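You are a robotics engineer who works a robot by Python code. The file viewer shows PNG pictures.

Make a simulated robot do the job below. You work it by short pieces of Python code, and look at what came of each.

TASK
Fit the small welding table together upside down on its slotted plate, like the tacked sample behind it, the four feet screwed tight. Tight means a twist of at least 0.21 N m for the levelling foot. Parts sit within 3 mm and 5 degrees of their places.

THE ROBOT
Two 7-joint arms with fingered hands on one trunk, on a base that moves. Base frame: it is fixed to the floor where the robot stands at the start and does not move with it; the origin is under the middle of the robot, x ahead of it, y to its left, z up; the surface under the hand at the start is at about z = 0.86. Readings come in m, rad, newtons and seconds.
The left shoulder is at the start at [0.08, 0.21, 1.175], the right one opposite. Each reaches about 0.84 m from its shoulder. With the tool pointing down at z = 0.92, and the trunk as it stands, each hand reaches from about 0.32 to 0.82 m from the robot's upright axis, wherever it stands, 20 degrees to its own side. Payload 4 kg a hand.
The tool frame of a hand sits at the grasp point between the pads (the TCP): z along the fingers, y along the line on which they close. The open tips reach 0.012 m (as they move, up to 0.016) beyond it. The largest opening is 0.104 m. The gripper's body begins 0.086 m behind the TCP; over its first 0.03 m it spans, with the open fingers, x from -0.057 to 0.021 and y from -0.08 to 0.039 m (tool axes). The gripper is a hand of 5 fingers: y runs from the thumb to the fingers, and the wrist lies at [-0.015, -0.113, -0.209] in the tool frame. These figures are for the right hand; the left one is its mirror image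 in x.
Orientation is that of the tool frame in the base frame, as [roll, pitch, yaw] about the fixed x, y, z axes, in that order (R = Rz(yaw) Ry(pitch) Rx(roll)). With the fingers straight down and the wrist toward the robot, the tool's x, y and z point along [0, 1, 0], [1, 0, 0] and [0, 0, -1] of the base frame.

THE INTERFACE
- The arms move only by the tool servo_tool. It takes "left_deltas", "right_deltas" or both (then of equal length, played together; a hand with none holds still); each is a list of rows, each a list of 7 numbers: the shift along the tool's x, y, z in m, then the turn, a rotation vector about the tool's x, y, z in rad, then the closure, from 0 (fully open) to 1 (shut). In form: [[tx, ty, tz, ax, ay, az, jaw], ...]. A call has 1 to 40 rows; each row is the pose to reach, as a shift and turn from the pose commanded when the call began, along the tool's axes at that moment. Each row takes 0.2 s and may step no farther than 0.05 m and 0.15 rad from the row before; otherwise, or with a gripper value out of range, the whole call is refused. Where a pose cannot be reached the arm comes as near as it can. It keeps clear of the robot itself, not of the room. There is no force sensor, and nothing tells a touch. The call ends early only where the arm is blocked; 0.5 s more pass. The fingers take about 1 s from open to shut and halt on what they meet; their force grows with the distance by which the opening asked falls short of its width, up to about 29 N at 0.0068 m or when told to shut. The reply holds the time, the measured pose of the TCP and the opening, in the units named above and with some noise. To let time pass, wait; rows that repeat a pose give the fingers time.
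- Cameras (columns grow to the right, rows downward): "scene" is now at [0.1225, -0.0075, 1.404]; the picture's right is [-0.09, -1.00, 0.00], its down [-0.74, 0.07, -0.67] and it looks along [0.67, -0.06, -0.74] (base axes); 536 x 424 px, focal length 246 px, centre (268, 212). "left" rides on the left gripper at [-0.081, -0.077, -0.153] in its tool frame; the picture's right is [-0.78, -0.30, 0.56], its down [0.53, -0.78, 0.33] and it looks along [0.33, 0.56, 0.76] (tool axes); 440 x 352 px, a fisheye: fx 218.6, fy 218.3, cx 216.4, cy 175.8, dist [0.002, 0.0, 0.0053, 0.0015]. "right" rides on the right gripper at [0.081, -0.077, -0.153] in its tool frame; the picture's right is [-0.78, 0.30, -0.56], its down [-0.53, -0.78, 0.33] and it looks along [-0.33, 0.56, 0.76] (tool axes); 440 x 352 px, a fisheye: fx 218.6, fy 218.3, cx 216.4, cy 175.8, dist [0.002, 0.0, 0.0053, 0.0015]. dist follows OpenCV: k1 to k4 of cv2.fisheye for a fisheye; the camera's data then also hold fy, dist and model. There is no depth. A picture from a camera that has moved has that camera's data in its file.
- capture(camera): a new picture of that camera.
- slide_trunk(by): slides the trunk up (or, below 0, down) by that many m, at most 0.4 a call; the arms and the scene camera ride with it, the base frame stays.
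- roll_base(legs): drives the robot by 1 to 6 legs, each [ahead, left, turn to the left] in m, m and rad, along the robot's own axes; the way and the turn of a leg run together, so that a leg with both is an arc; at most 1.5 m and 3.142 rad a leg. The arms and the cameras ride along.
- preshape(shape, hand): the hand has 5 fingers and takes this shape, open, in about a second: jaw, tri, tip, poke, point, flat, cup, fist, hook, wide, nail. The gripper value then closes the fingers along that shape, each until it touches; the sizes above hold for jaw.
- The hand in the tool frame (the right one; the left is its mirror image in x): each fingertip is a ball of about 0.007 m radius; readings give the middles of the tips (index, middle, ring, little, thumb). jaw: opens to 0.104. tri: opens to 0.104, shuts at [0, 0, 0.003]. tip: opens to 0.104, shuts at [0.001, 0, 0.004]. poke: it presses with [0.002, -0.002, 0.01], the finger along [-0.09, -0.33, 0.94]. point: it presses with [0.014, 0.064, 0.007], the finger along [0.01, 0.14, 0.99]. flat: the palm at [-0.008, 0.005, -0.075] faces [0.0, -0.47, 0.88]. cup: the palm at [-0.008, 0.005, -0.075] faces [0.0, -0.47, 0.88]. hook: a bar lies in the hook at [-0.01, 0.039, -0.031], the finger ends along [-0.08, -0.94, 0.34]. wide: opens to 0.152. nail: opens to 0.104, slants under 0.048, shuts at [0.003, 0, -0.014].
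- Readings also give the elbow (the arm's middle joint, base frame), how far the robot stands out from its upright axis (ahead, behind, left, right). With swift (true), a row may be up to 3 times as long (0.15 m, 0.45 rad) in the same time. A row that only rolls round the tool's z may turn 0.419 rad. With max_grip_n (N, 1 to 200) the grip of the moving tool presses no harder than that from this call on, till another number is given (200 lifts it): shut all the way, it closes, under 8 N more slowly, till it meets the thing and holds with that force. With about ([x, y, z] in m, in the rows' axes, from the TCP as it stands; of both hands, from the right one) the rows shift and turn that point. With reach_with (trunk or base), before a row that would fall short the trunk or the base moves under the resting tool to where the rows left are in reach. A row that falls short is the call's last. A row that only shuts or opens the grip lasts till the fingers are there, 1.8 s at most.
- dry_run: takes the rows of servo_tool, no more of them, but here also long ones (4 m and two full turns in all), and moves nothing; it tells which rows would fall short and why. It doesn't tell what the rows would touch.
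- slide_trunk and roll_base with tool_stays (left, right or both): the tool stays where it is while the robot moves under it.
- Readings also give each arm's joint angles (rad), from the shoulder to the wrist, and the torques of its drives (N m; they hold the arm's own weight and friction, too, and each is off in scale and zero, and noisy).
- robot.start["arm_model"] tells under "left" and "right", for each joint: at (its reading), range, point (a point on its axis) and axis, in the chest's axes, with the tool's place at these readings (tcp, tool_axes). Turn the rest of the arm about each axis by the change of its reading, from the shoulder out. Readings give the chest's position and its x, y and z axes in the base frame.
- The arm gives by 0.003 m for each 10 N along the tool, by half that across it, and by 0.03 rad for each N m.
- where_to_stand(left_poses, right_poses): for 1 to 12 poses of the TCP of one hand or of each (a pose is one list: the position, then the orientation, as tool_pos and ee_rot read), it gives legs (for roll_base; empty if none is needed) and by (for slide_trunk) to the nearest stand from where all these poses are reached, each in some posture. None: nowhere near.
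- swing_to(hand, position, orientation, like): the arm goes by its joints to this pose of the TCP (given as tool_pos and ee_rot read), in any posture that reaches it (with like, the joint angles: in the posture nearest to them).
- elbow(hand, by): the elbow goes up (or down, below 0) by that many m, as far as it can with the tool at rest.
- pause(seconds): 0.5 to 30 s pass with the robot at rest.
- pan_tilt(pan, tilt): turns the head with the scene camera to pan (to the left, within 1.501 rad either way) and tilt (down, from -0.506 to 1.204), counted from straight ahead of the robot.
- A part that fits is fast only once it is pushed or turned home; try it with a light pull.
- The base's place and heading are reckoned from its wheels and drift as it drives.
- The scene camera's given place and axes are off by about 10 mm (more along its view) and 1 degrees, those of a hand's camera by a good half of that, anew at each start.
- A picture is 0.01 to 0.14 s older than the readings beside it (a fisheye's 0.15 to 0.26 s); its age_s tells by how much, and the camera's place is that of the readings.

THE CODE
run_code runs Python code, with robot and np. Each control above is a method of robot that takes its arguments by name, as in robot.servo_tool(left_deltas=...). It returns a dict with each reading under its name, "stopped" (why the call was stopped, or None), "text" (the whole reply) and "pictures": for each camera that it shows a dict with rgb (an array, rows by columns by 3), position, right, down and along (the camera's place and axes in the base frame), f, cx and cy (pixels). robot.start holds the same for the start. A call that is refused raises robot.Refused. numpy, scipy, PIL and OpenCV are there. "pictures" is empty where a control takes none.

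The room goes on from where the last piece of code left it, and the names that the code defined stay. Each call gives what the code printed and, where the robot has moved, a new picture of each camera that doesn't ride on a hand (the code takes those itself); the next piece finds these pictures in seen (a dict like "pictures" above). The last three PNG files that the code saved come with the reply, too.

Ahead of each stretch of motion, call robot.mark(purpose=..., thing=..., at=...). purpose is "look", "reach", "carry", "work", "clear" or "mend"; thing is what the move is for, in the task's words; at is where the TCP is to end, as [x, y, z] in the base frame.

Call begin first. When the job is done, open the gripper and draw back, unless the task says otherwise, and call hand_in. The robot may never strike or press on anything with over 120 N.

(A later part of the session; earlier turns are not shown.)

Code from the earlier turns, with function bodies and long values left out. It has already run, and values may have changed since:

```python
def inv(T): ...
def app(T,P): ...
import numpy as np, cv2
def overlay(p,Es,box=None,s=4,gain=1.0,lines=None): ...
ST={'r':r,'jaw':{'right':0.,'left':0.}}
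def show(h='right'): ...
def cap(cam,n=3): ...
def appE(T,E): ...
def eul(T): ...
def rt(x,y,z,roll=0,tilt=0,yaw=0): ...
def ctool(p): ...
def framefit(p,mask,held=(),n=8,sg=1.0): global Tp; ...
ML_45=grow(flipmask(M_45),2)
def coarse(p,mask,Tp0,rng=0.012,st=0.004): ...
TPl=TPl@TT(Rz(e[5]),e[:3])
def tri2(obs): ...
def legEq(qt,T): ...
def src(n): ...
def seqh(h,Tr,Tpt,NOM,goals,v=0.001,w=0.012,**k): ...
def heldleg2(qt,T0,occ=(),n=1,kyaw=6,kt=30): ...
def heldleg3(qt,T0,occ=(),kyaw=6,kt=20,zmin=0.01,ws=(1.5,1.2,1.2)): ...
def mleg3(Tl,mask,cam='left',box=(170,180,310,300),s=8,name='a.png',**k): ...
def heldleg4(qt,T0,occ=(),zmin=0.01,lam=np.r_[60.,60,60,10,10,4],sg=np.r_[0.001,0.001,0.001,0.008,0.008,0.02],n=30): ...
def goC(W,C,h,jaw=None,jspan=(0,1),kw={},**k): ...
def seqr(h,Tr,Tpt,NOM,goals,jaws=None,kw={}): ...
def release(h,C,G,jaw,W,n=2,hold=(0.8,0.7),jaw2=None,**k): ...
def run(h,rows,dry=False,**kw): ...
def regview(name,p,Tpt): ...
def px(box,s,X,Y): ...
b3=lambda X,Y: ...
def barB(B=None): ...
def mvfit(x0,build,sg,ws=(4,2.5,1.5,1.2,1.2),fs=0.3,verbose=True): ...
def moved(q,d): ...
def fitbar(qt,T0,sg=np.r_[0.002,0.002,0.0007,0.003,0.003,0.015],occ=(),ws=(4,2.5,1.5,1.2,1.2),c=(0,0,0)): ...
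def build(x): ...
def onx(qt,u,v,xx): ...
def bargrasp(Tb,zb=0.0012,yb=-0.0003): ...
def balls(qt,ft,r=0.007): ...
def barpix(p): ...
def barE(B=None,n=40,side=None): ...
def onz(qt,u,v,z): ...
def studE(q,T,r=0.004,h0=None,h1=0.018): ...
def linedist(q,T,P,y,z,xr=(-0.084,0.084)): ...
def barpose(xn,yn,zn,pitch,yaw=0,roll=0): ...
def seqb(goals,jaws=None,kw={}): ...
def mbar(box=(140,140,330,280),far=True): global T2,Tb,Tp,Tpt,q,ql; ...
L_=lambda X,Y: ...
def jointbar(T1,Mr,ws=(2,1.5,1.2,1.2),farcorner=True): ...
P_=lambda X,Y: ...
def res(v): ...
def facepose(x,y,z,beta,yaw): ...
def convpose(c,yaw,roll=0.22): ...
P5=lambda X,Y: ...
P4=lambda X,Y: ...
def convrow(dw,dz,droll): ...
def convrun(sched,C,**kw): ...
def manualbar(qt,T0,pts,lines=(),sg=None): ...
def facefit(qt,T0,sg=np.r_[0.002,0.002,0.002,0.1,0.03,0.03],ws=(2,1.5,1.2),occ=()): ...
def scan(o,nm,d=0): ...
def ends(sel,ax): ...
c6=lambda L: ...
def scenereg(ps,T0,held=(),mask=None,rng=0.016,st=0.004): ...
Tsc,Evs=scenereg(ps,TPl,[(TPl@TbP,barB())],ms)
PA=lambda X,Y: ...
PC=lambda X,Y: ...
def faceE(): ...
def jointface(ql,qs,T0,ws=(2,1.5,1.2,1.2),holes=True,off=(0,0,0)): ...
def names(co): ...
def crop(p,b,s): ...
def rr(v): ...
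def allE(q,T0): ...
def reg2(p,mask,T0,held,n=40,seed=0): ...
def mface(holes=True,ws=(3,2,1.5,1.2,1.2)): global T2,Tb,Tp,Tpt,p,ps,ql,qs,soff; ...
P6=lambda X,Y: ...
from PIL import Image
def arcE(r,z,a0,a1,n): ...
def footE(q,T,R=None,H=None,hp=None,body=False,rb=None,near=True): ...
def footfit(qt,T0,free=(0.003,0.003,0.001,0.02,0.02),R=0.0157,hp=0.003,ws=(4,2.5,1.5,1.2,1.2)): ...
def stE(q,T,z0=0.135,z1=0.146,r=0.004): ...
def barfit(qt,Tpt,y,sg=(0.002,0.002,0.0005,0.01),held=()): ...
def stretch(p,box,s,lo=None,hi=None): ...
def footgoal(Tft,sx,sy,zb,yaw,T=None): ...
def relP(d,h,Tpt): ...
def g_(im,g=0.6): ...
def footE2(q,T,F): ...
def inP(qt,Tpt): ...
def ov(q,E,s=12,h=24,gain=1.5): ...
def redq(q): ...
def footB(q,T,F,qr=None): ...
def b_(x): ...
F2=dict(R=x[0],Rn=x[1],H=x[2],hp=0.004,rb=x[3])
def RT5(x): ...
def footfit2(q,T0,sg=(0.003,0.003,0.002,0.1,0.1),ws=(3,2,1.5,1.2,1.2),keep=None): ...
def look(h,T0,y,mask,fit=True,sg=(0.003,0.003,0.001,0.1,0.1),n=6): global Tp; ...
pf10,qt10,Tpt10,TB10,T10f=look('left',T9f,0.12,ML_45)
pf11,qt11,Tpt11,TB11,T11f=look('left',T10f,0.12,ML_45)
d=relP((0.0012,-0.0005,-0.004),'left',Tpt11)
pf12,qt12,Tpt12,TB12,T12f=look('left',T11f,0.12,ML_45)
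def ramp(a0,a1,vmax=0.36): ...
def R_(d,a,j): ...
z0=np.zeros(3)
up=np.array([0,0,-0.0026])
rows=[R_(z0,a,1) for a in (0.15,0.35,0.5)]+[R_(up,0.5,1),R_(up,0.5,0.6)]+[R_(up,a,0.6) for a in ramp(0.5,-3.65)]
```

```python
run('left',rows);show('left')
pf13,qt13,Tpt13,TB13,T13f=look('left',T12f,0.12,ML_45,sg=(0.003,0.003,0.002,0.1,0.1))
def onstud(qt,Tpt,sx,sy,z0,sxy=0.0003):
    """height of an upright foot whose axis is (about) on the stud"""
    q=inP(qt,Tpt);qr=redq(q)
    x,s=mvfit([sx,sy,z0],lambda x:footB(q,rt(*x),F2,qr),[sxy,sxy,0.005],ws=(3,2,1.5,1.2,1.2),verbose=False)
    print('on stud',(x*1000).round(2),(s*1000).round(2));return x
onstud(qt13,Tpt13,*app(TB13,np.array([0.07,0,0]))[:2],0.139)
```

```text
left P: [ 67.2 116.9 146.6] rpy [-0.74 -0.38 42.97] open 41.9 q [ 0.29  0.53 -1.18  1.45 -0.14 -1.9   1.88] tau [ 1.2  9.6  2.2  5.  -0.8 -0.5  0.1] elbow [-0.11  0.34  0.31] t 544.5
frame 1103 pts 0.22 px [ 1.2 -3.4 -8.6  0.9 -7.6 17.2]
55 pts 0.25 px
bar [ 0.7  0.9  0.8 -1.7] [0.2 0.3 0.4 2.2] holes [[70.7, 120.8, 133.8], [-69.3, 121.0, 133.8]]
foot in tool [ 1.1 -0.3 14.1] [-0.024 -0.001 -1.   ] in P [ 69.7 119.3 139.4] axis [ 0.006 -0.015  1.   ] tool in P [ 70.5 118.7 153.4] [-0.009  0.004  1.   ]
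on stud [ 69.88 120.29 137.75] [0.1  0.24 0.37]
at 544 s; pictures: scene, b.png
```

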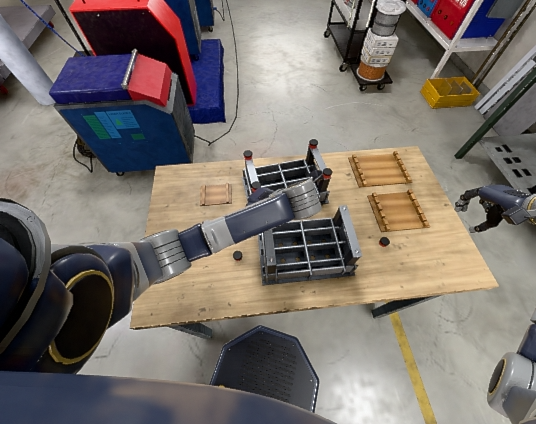

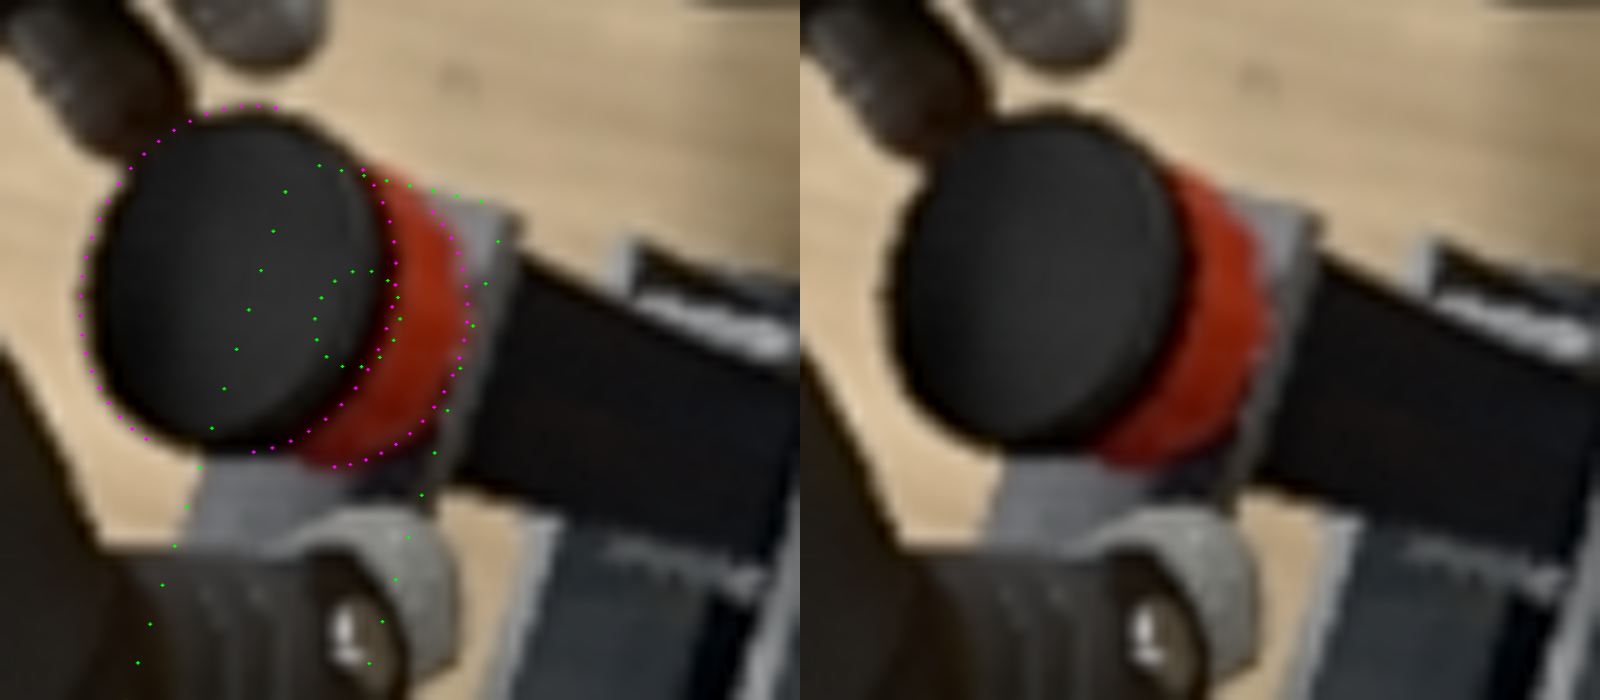

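```python
def cycle(h,A,pre=(0,0,0),press=0.001,after=0.0,jo=0.6,vmax=0.36,back=True,dry=False,**kw):
    pre=np.array(pre,float);p2=pre+[0,0,press];p3=pre+[0,0,after];rows=[]
    if np.abs(pre).max()>0: rows.append(R_(pre,0,jo+0.03))
    rows+=[R_(pre,0,1.0),R_(p2,0.08,1.0)]+[R_(p2,a,1.0) for a in ramp(0.08,A,vmax)]
    if back: rows+=[R_(p2,A,jo)]+[R_(p3,A-0.1,jo)]+[R_(p3,a,jo) for a in ramp(A-0.1,0,0.40)]
    run(h,rows,dry=dry,**kw)
cycle('left',4.15,pre=relP((0.0002,0.0008,-0.001),'left',Tpt13),press=0.0012,after=0.0008);show('left')
pf14,qt14,Tpt14,TB14,T14f=look('left',T13f,0.12,ML_45,sg=(0.003,0.003,0.002,0.1,0.1))
onstud(qt14,Tpt14,*app(TB14,np.array([0.07,0,0]))[:2],0.137)
```

```text
left P: [ 68.7 118.8 145.5] rpy [-0.86 -0.43 43.2 ] open 40.5 q [ 0.28  0.5  -1.13  1.45 -0.18 -1.89  1.86] tau [ 1.1  9.3  2.   5.  -0.8 -0.3  0. ] elbow [-0.12  0.34  0.31] t 553.2
frame 1075 pts 0.22 px [  1.6  -2.3  -6.5   1.1 -12.4  20.7]
55 pts 0.25 px
bar [ 0.6  1.   0.6 -4.1] [0.2 0.3 0.5 2.7] holes [[70.6, 120.7, 133.6], [-69.4, 121.3, 133.6]]
foot in tool [ 1.2 -1.4 12.7] [-0.039 -0.002 -0.999] in P [ 70.3 119.4 138. ] axis [ 0.02  -0.023  1.   ] tool in P [ 72.  119.5 150.7] [-0.005  0.007  1.   ]
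on stud [ 70.48 120.3  136.32] [0.09 0.25 0.38]
at 553 s; pictures: scene, b.png
```

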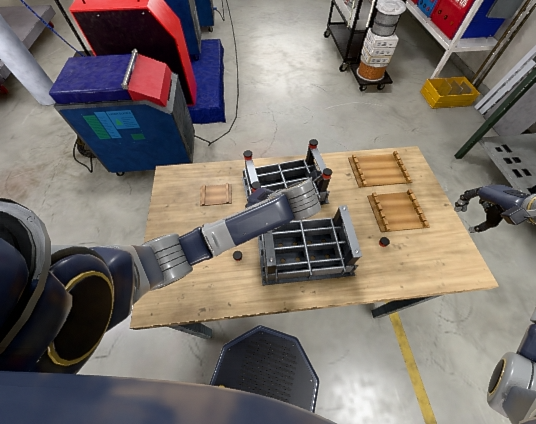

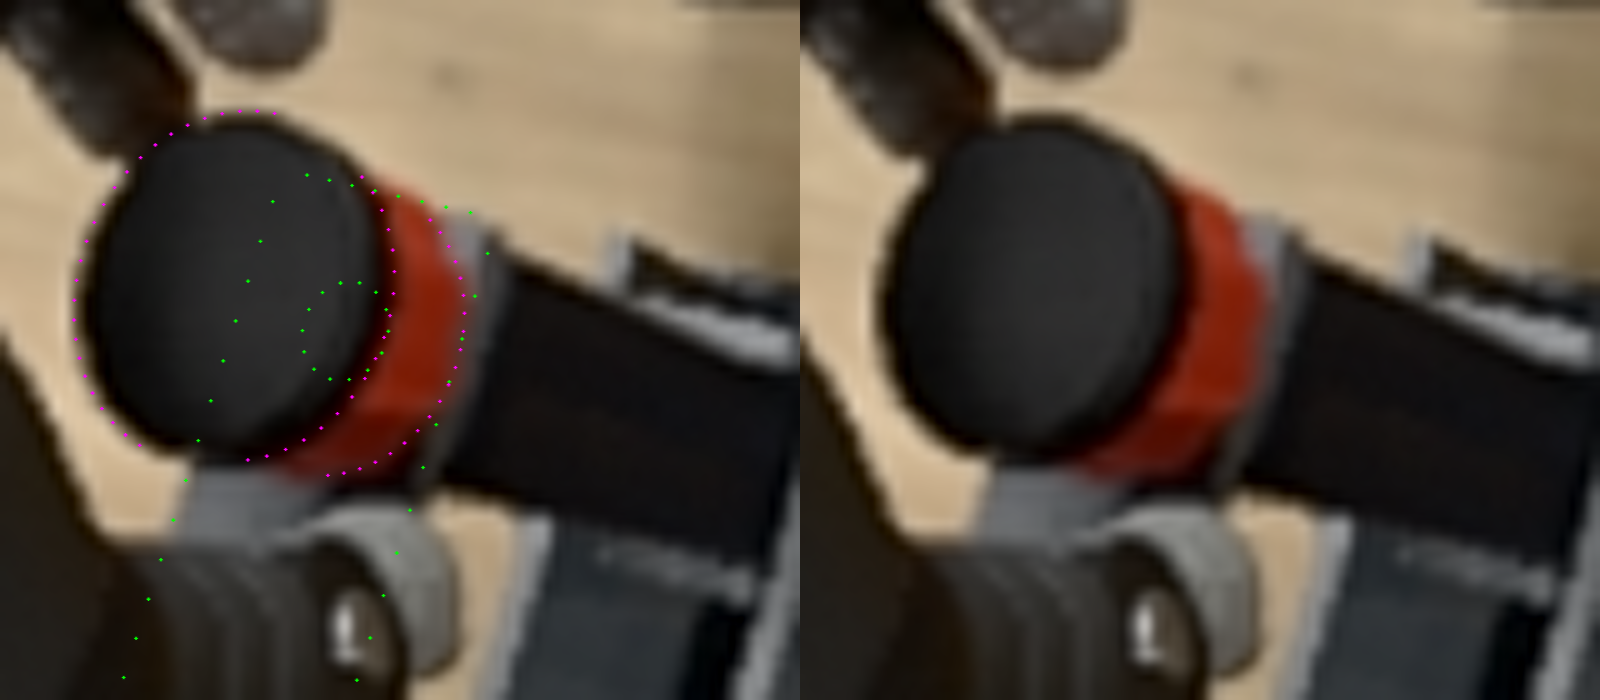

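```python
cycle('left',4.15,pre=(0,0,0),press=0.0012,after=0.0008);show('left')
pf15,qt15,Tpt15,TB15,T15f=look('left',T14f,0.12,ML_45,sg=(0.003,0.003,0.002,0.1,0.1))
onstud(qt15,Tpt15,*app(TB15,np.array([0.07,0,0]))[:2],0.135)
```

```text
left P: [ 68.  118.1 145.3] rpy [-0.74 -0.49 42.91] open 42.2 q [ 0.27  0.5  -1.12  1.45 -0.19 -1.88  1.85] tau [ 1.2  9.7  1.7  5.1 -0.7 -0.3  0.1] elbow [-0.12  0.34  0.31] t 561.5
frame 1066 pts 0.21 px [  0.8  -2.5  -8.4   2.4 -13.1  16.9]
52 pts 0.28 px
bar [ 1.1  0.7  0.6 -4.4] [0.2 0.3 0.5 2.7] holes [[71.1, 120.4, 133.6], [-68.9, 121.0, 133.6]]
foot in tool [ 0.6 -1.6 13. ] [-0.031  0.003 -0.999] in P [ 70.8 118.7 137.5] axis [ 0.019 -0.016  1.   ] tool in P [ 72.4 119.4 150.5] [-0.004  0.005  1.   ]
on stud [ 71.01 119.9  135.56] [0.1  0.25 0.37]
at 561 s; pictures: scene, b.png
```

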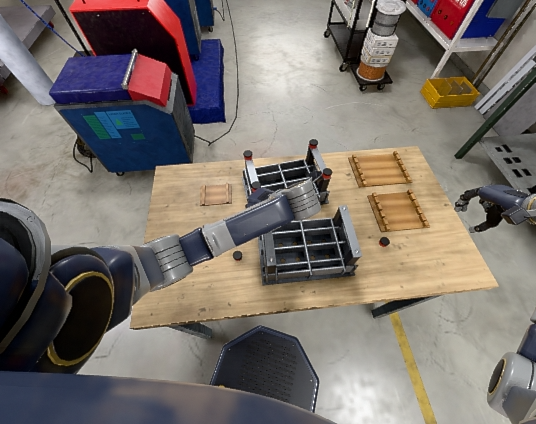

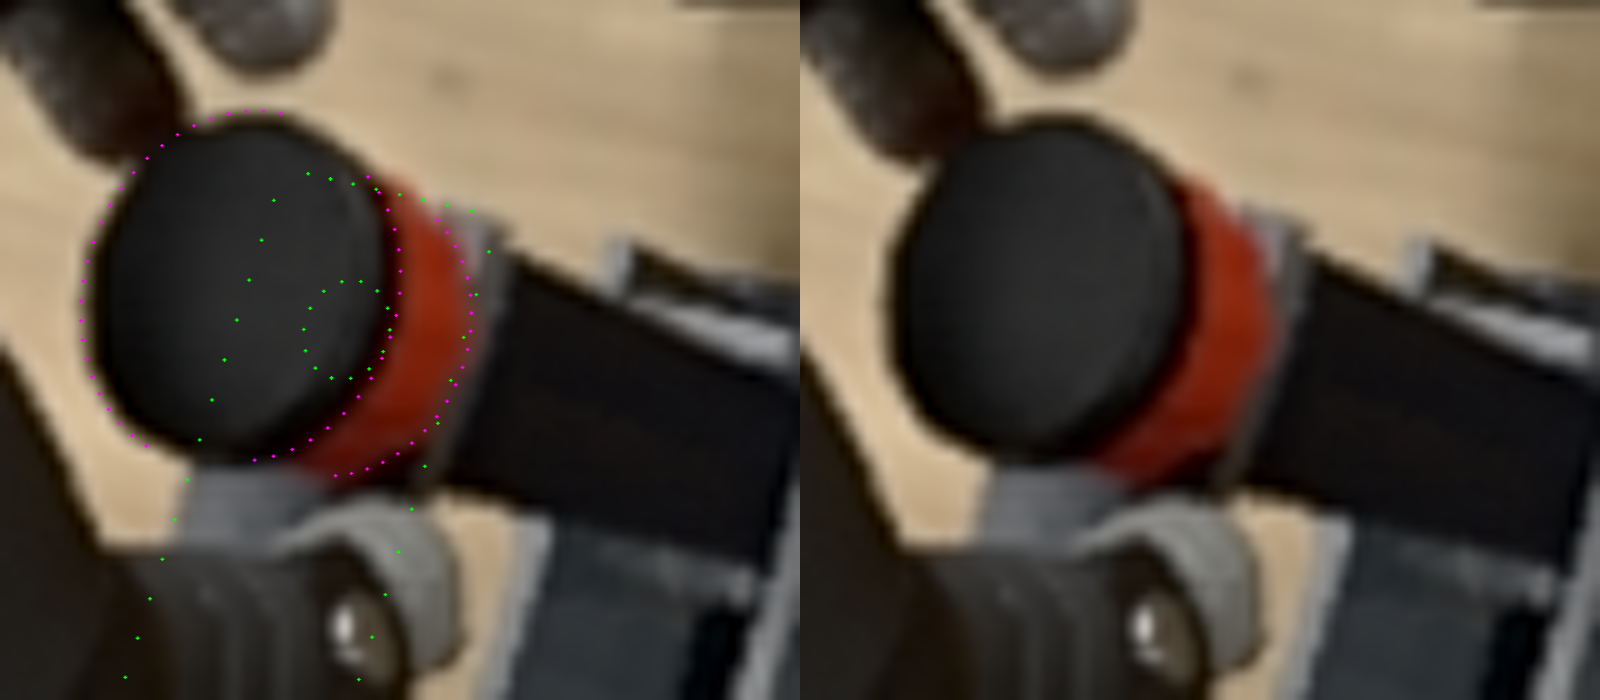

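```python
def rd(h,n=12):
    rs=[robot.capture(camera=h) for i in range(n)]
    ft=np.mean([r[h+'_fingertips'] for r in rs],0)[[0,1,4]]*1000;tq=np.mean([r[h+'_joint torques'] for r in rs],0)
    print('tips',ft.round(1).tolist(),'tau',tq.round(2),'w',round(np.mean([r[h+'_gripper_width'] for r in rs])*1000,1));return ft,tq
cycle('left',4.15,pre=(0,0,0),press=0.0012,back=False);show('left')
a16=rd('left');pf16=cap('left',5)
Image.fromarray(np.hstack([g_(crop(p,(185,180,265,255),10),0.7) for p in (pf12,pf16)])).save('b.png')
```

```text
left P: [ 68.7 118.  143.2] rpy [  0.29   0.61 165.29] open 22.2 q [ 0.25  1.21 -1.78  0.74  1.85 -1.67 -2.52] tau [ 0.7 15.2  3.2  0.6  0.1 -0.8  0.1] elbow [0.02 0.32 0.47] t 565.7
Traceback (most recent call last):
  File "code335", line 7, in <module>
    a16=rd('left');pf16=cap('left',5)
  File "code335", line 4, in rd
    ft=np.mean([r[h+'_fingertips'] for r in rs],0)[[0,1,4]]*1000;tq=np.mean([r[h+'_joint torques'] for r in rs],0)
                ~^^^^^^^^^^^^^^^^^
KeyError: 'left_fingertips'
at 566 s; pictures: scene
```

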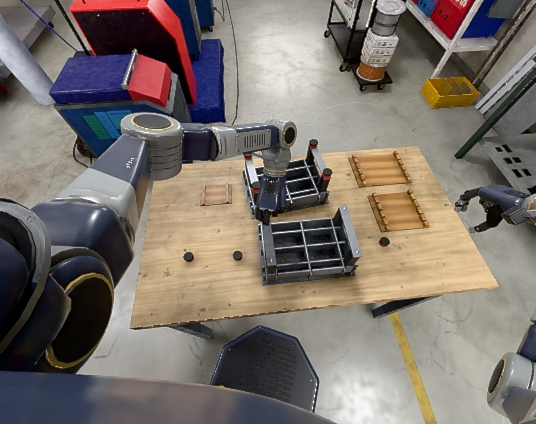

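```python
def rd(h):
    r=ST['r'];print('tips',(np.array(r[h+'_fingertips'])[[0,1,4]]*1000).round(1).tolist(),'tau',r[h+'_joint torques'],'w',r[h+'_gripper_width'])
rd('left');pf16=cap('left',5)
Image.fromarray(np.hstack([g_(crop(p,(185,180,265,255),10),0.7) for p in (pf12,pf16)])).save('b.png')
Image.fromarray(crop(pf16,(0,0,440,352),2.5)).save('a.png')
```

```text
tips [[-8.8, 16.5, 3.8], [8.8, 15.8, 3.5], [-0.7, -21.2, 2.6]] tau [0.73, 15.22, 3.2, 0.59, 0.06, -0.79, 0.1] w 0.0222
at 566 s; pictures: b.png, a.png
```

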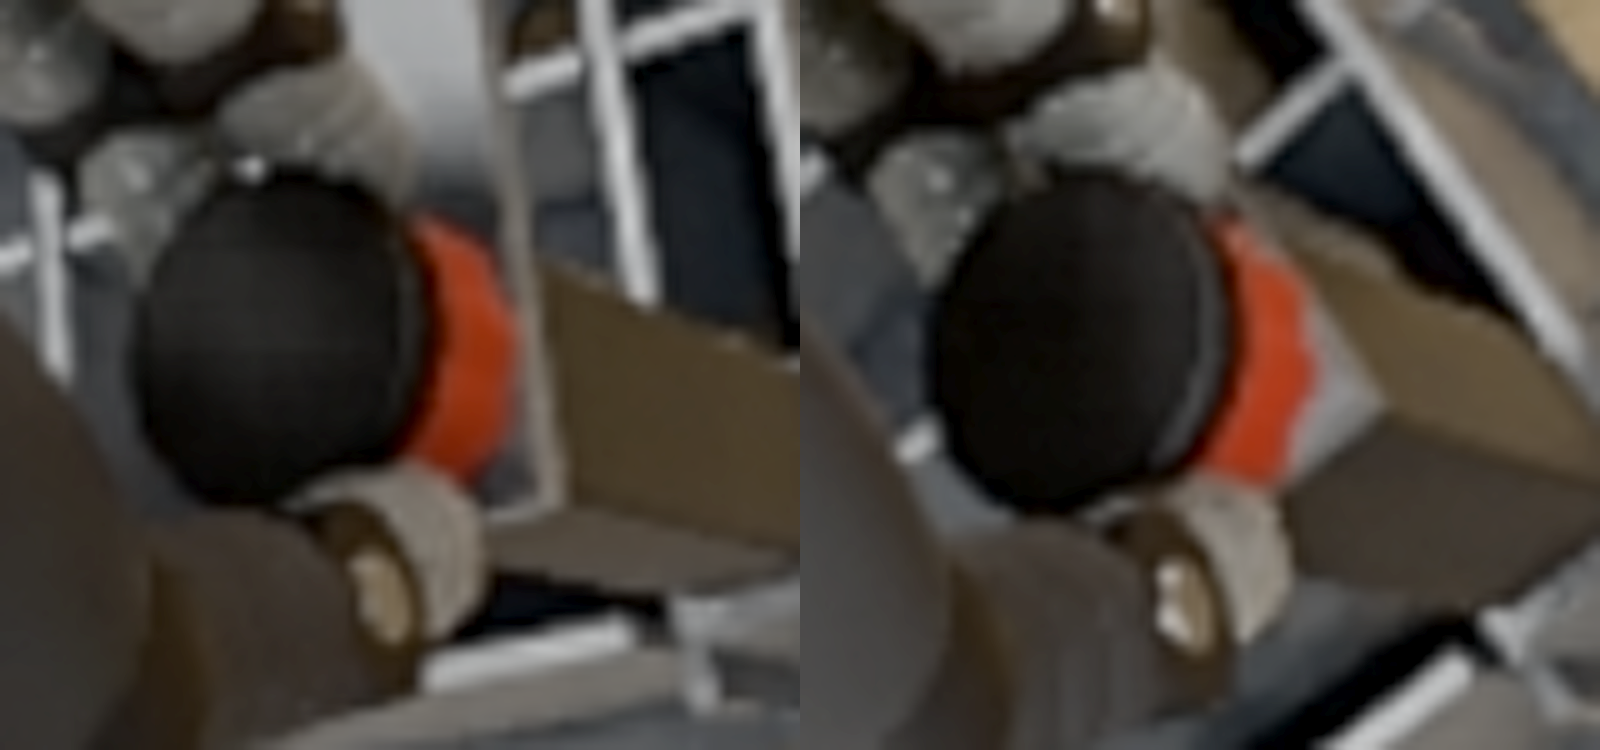

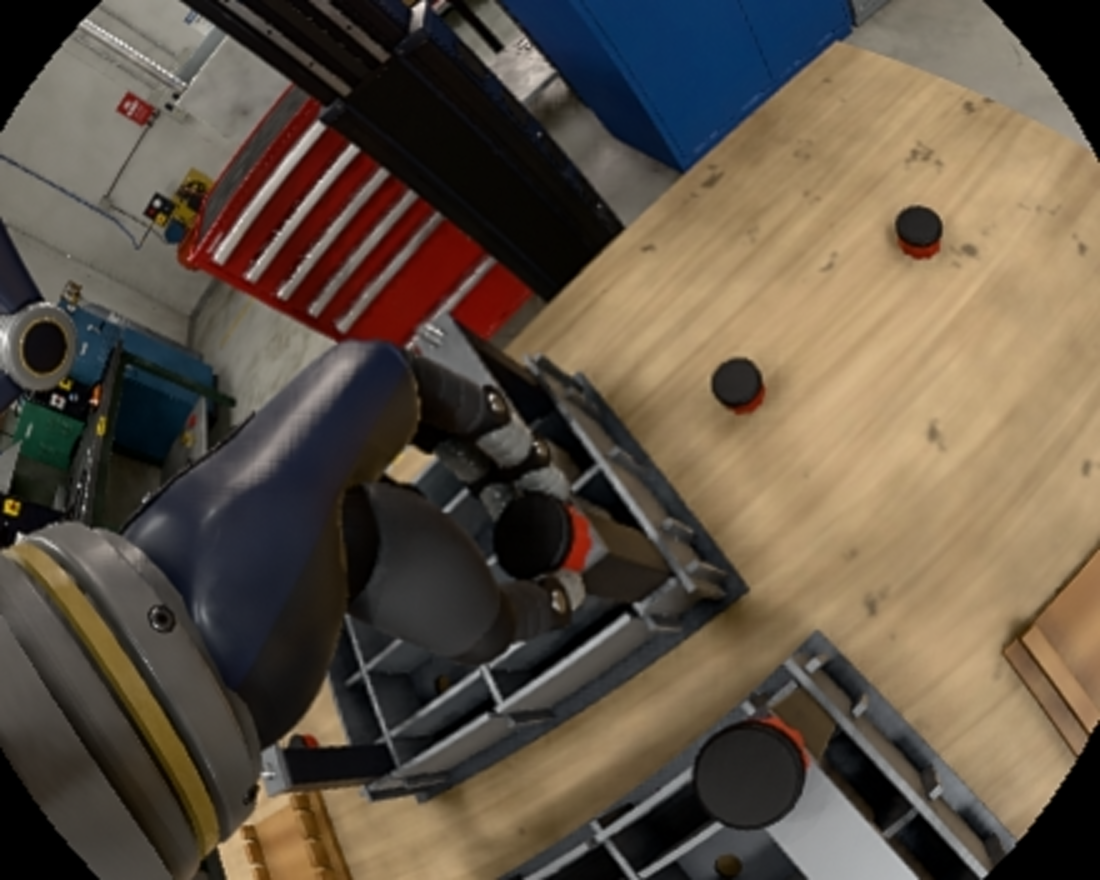

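```python
def recycle(h,Aback,A,ease=0.0004,press=0.0010,jo=0.6,vmax=0.36,lat=(0,0),dry=False,**kw):
    u=np.array([lat[0],lat[1],-ease]);p2=u+[0,0,press];z=np.zeros(3)
    rows=[R_(z,0,jo),R_(u,-0.1,jo)]+[R_(u,a,jo) for a in ramp(-0.1,-Aback,0.40)]+[R_(u,-Aback,1.0),R_(p2,-Aback+0.08,1.0)]
    if A>0.1: rows+=[R_(p2,a,1.0) for a in ramp(-Aback+0.08,-Aback+A,vmax)]
    run(h,rows,dry=dry,**kw)
recycle('left',4.15,4.15);show('left');rd('left');pf17=cap('left',5)
Image.fromarray(np.hstack([g_(crop(p,(185,180,265,255),10),0.7) for p in (pf16,pf17)])).save('b.png')
```

```text
left P: [ 68.8 117.6 142.9] rpy [  0.4    0.61 164.78] open 23.1 q [ 0.25  1.18 -1.72  0.74  1.79 -1.7  -2.52] tau [ 1.2 15.6  3.1  0.7 -0.  -0.4  0.1] elbow [0.02 0.32 0.46] t 574.2
tips [[-9.3, 17.3, 3.6], [8.4, 16.6, 3.8], [1.3, -20.9, 3.4]] tau [1.16, 15.59, 3.09, 0.72, -0.04, -0.38, 0.08] w 0.0231
at 574 s; pictures: scene, b.png
```

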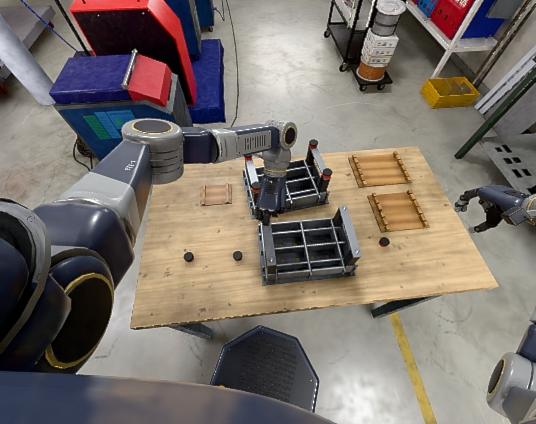

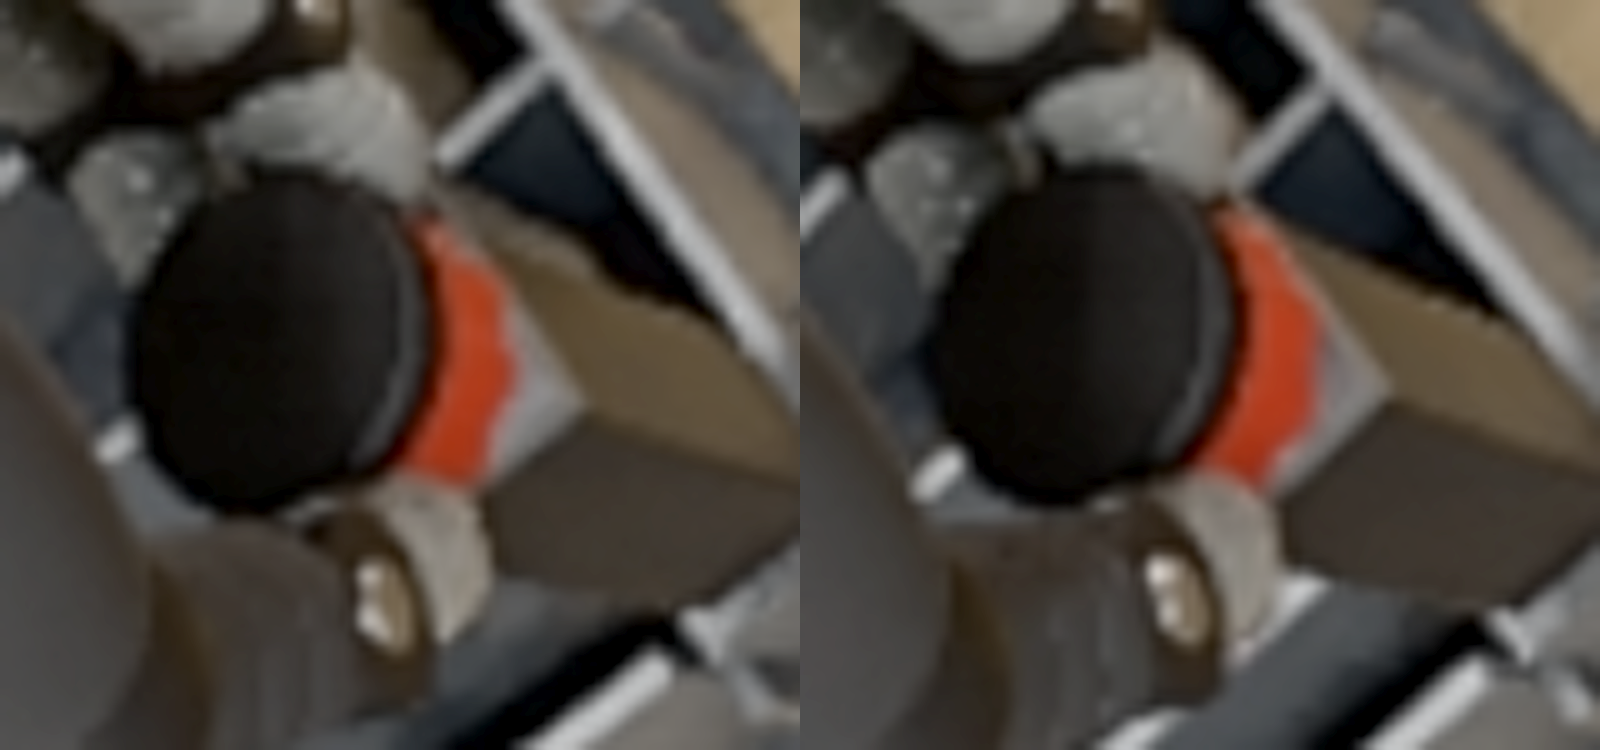

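```python
ps3=cap('scene',8)
Image.fromarray(crop(ps3,(240,170,380,300),8)).save('c.png')
ims=[]
for p in (pf16,pf17):
    Tp=TPl@rt(-0.003,-0.003,-0.008)
    Tp=coarse(p,ML_45,Tp,rng=0.004,st=0.004)
    qt,Tpt,Ev=framefit(p,ML_45)
    print('tool in P',eul(inv(Tpt)))
    Eb=appE(Tpt@rt(0,0.12,0.129),barE())
    El=np.vstack([appE(Tpt@rt(x,0.12,0),legEq(qt,Tpt@rt(x,0.12,0))) for x in (0.07,-0.07)])
    ims.append(overlay(qt,[Ev,Eb,El],(150,110,310,300),5,1.6))
Image.fromarray(np.hstack(ims)).save('a.png')
```

```text
coarse 298 146 0.88
frame 1055 pts 0.27 px [-14.    4.6  -9.7   5.4  -6.9 -87.5]
tool in P [   72.    122.1   151.3    -2.5 -3132.4  1401. ]
coarse 1168 274 0.28
frame 1156 pts 0.27 px [ -4.7  -2.2  -8.    1.9  -7.6 -29. ]
tool in P [   70.6   122.2   150.2     0.5 -3130.7  1334.8]
at 574 s; pictures: c.png, a.png
```

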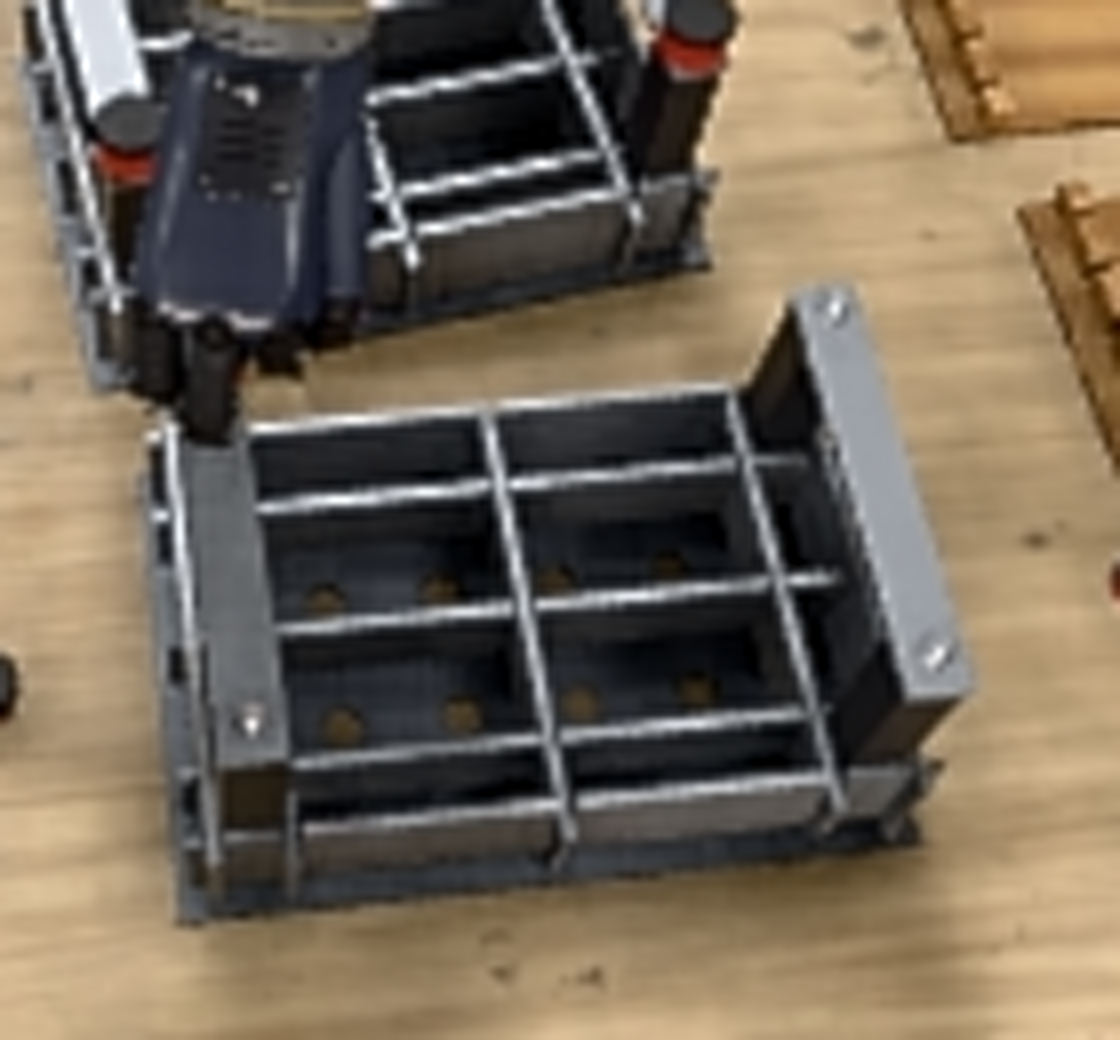

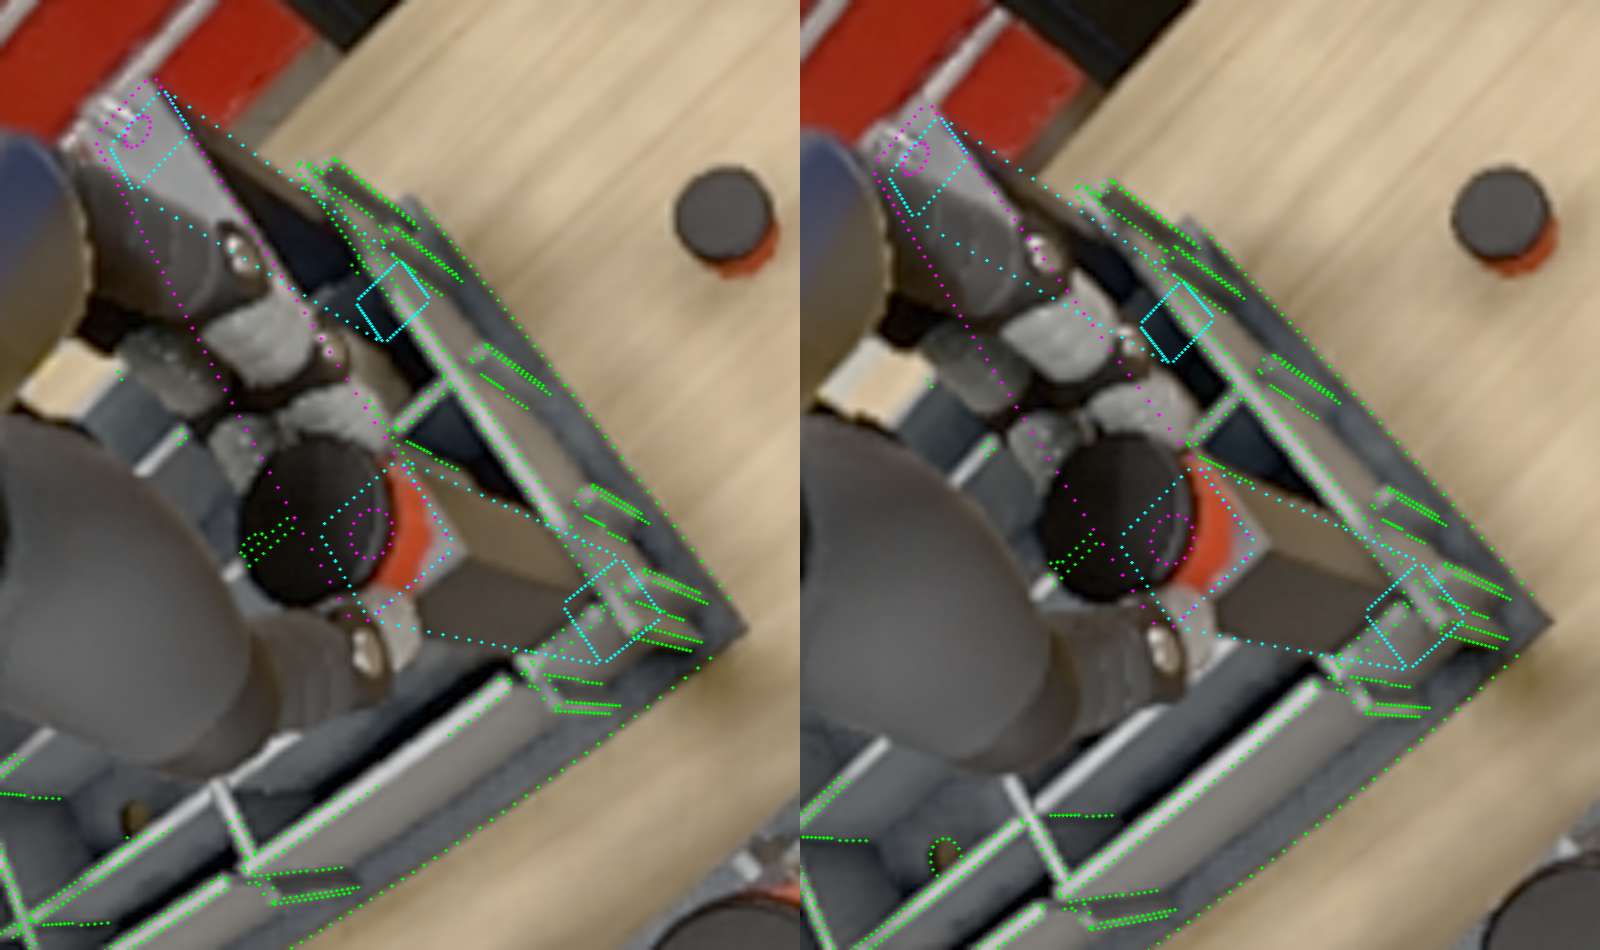

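```python
def recycle(h,Aback,A,ease=0.0004,press=0.0010,jo=0.6,vmax=0.36,lat=(0,0),dry=False,hold=1,**kw):
    u=np.array([lat[0],lat[1],-ease]);p2=u+[0,0,press];z=np.zeros(3)
    rows=[R_(z,0,jo),R_(u,-0.1,jo)]+[R_(u,a,jo) for a in ramp(-0.1,-Aback,0.40)]+[R_(u,-Aback,1.0),R_(p2,-Aback+0.08,1.0)]
    if A>0.1: rows+=[R_(p2,a,1.0) for a in ramp(-Aback+0.08,-Aback+A-0.03,vmax)]+[R_(p2,-Aback+A,1.0)]*hold
    run(h,rows,dry=dry,**kw)
recycle('left',4.15,4.15,ease=0.0003,press=0.0009);show('left');rd('left');pf18=cap('left',5)
Tp=TPl@rt(-0.003,-0.003,-0.008);Tp=coarse(pf18,ML_45,Tp,rng=0.004,st=0.004);qt,Tpt,Ev=framefit(pf18,ML_45);print('tool in P',eul(inv(Tpt)))
Image.fromarray(np.hstack([g_(crop(p,(185,180,265,255),10),0.7) for p in (pf17,pf18)])).save('b.png')
```

```text
left P: [ 61.6 111.6 143.7] rpy [  1.03   0.43 165.07] open 9.2 q [ 0.25  1.17 -1.7   0.74  1.79 -1.69 -2.52] tau [ 6.8 17.  -0.  -2.4 -3.3 -0.8  0.4] elbow [0.02 0.31 0.46] t 582.9
tips [[-8.1, 9.9, 3.3], [8.7, 8.1, 1.9], [3.6, -2.1, -1.0]] tau [6.75, 17.01, -0.02, -2.37, -3.32, -0.83, 0.35] w 0.0092
coarse 1293 304 0.35
frame 1196 pts 0.26 px [-0.9 -0.7 -9.5  2.3 -3.3 -2.3]
tool in P [   64.5   115.4   151.1    -1.7 -3121.7  1310.4]
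at 583 s; pictures: scene, b.png
```

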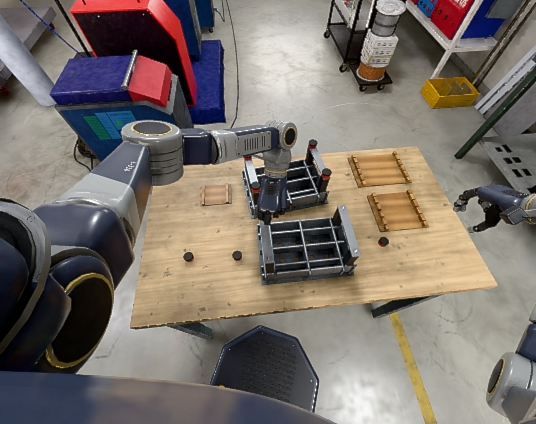

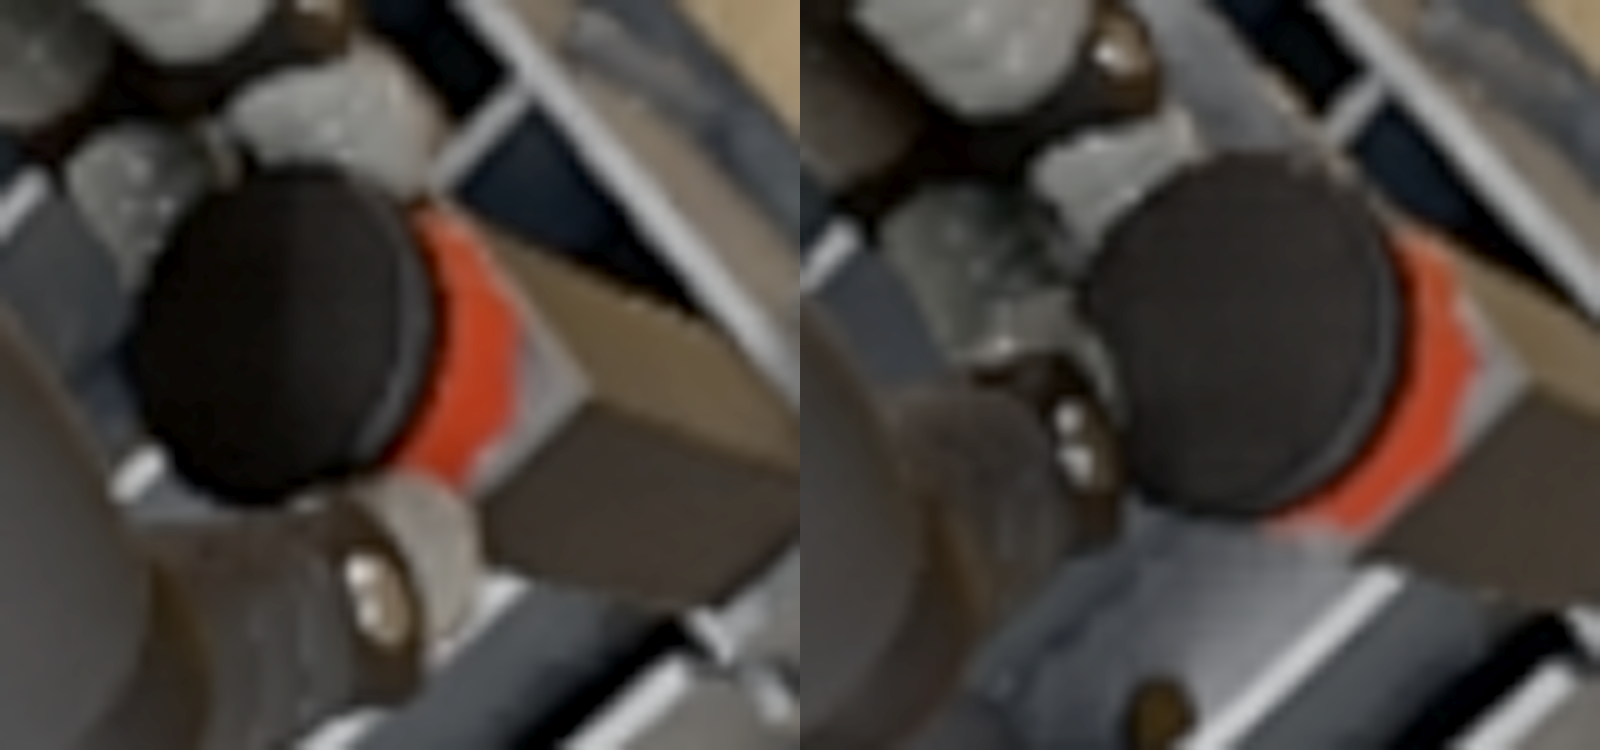

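```python
r18=dict(ST['r']);qt18,Tpt18=qt,Tpt;qt18['mask']=None
T18,s=footfit2(qt18,Tpt18@rt(0.073,0.125,0.133),sg=(0.004,0.004,0.0005,0.03,0.03),ws=(5,3,2,1.5,1.2))
print('foot tool',(T18[:3,3]*1000).round(1),'P',eul(inv(Tpt18)@T18))
Eb=appE(Tpt18@rt(0,0.12,0.129),barE())
El=np.vstack([appE(Tpt18@rt(x,0.12,0),legEq(qt18,Tpt18@rt(x,0.12,0))) for x in (0.07,-0.07)])
Image.fromarray(overlay(qt18,[Ev,Eb,El,footE2(qt18,T18,F2)],(150,110,320,300),7,1.6)).save('a.png')
ps4=cap('scene',8)
Image.fromarray(crop(ps4,(240,170,380,300),8)).save('c.png')
m=np.zeros(ps4['rgb'].shape[:2],bool);m[150:228,255:290]=True
Tb3,_=scenereg(ps3,Tsc,mask=m,rng=0.008);Tb4,_=scenereg(ps4,Tsc,mask=m,rng=0.008);print(eul(inv(Tb3)@Tb4))
# bench features, to tell a shift of the plate from a sway of the robot
def shift2(a,b,box):
    A=cv2.cvtColor(a['rgb'][box[1]:box[3],box[0]:box[2]].astype(np.float32),cv2.COLOR_RGB2GRAY);B=cv2.cvtColor(b['rgb'][box[1]:box[3],box[0]:box[2]].astype(np.float32),cv2.COLOR_RGB2GRAY)
    w=np.eye(2,3,dtype=np.float32);_,w=cv2.findTransformECC(A,B,w,cv2.MOTION_TRANSLATION,(3,100,1e-6),None,1);return w[:,2].round(2)
for nm,b in dict(rackR=(365,185,435,235),footL=(175,245,250,270),sample=(300,175,335,205),plateR=(300,235,335,280),plateL=(275,240,300,283)).items(): print(nm,shift2(ps3,ps4,b))
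```

```text
foot tool [-11.6  -6.1  17.3] P [ 73.4 124.7 133.6 -25.9  61.    0.8]
scene 2105 pts 0.31 px [ 1.4  0.6 -2.4 -2.3 11.6 -1.2]
scene 2113 pts 0.34 px [ 1.   2.1  0.3 -4.8 13.6  2.2]
[-0.4  1.6  2.8 -2.5  2.   3.4]
rackR [-0.67 -0.23]
footL [-0.37 -0.19]
sample [-0.6 -0.1]
plateR [-1.01 -0.55]
plateL [-1.65 -0.4 ]
at 583 s; pictures: a.png, c.png
```

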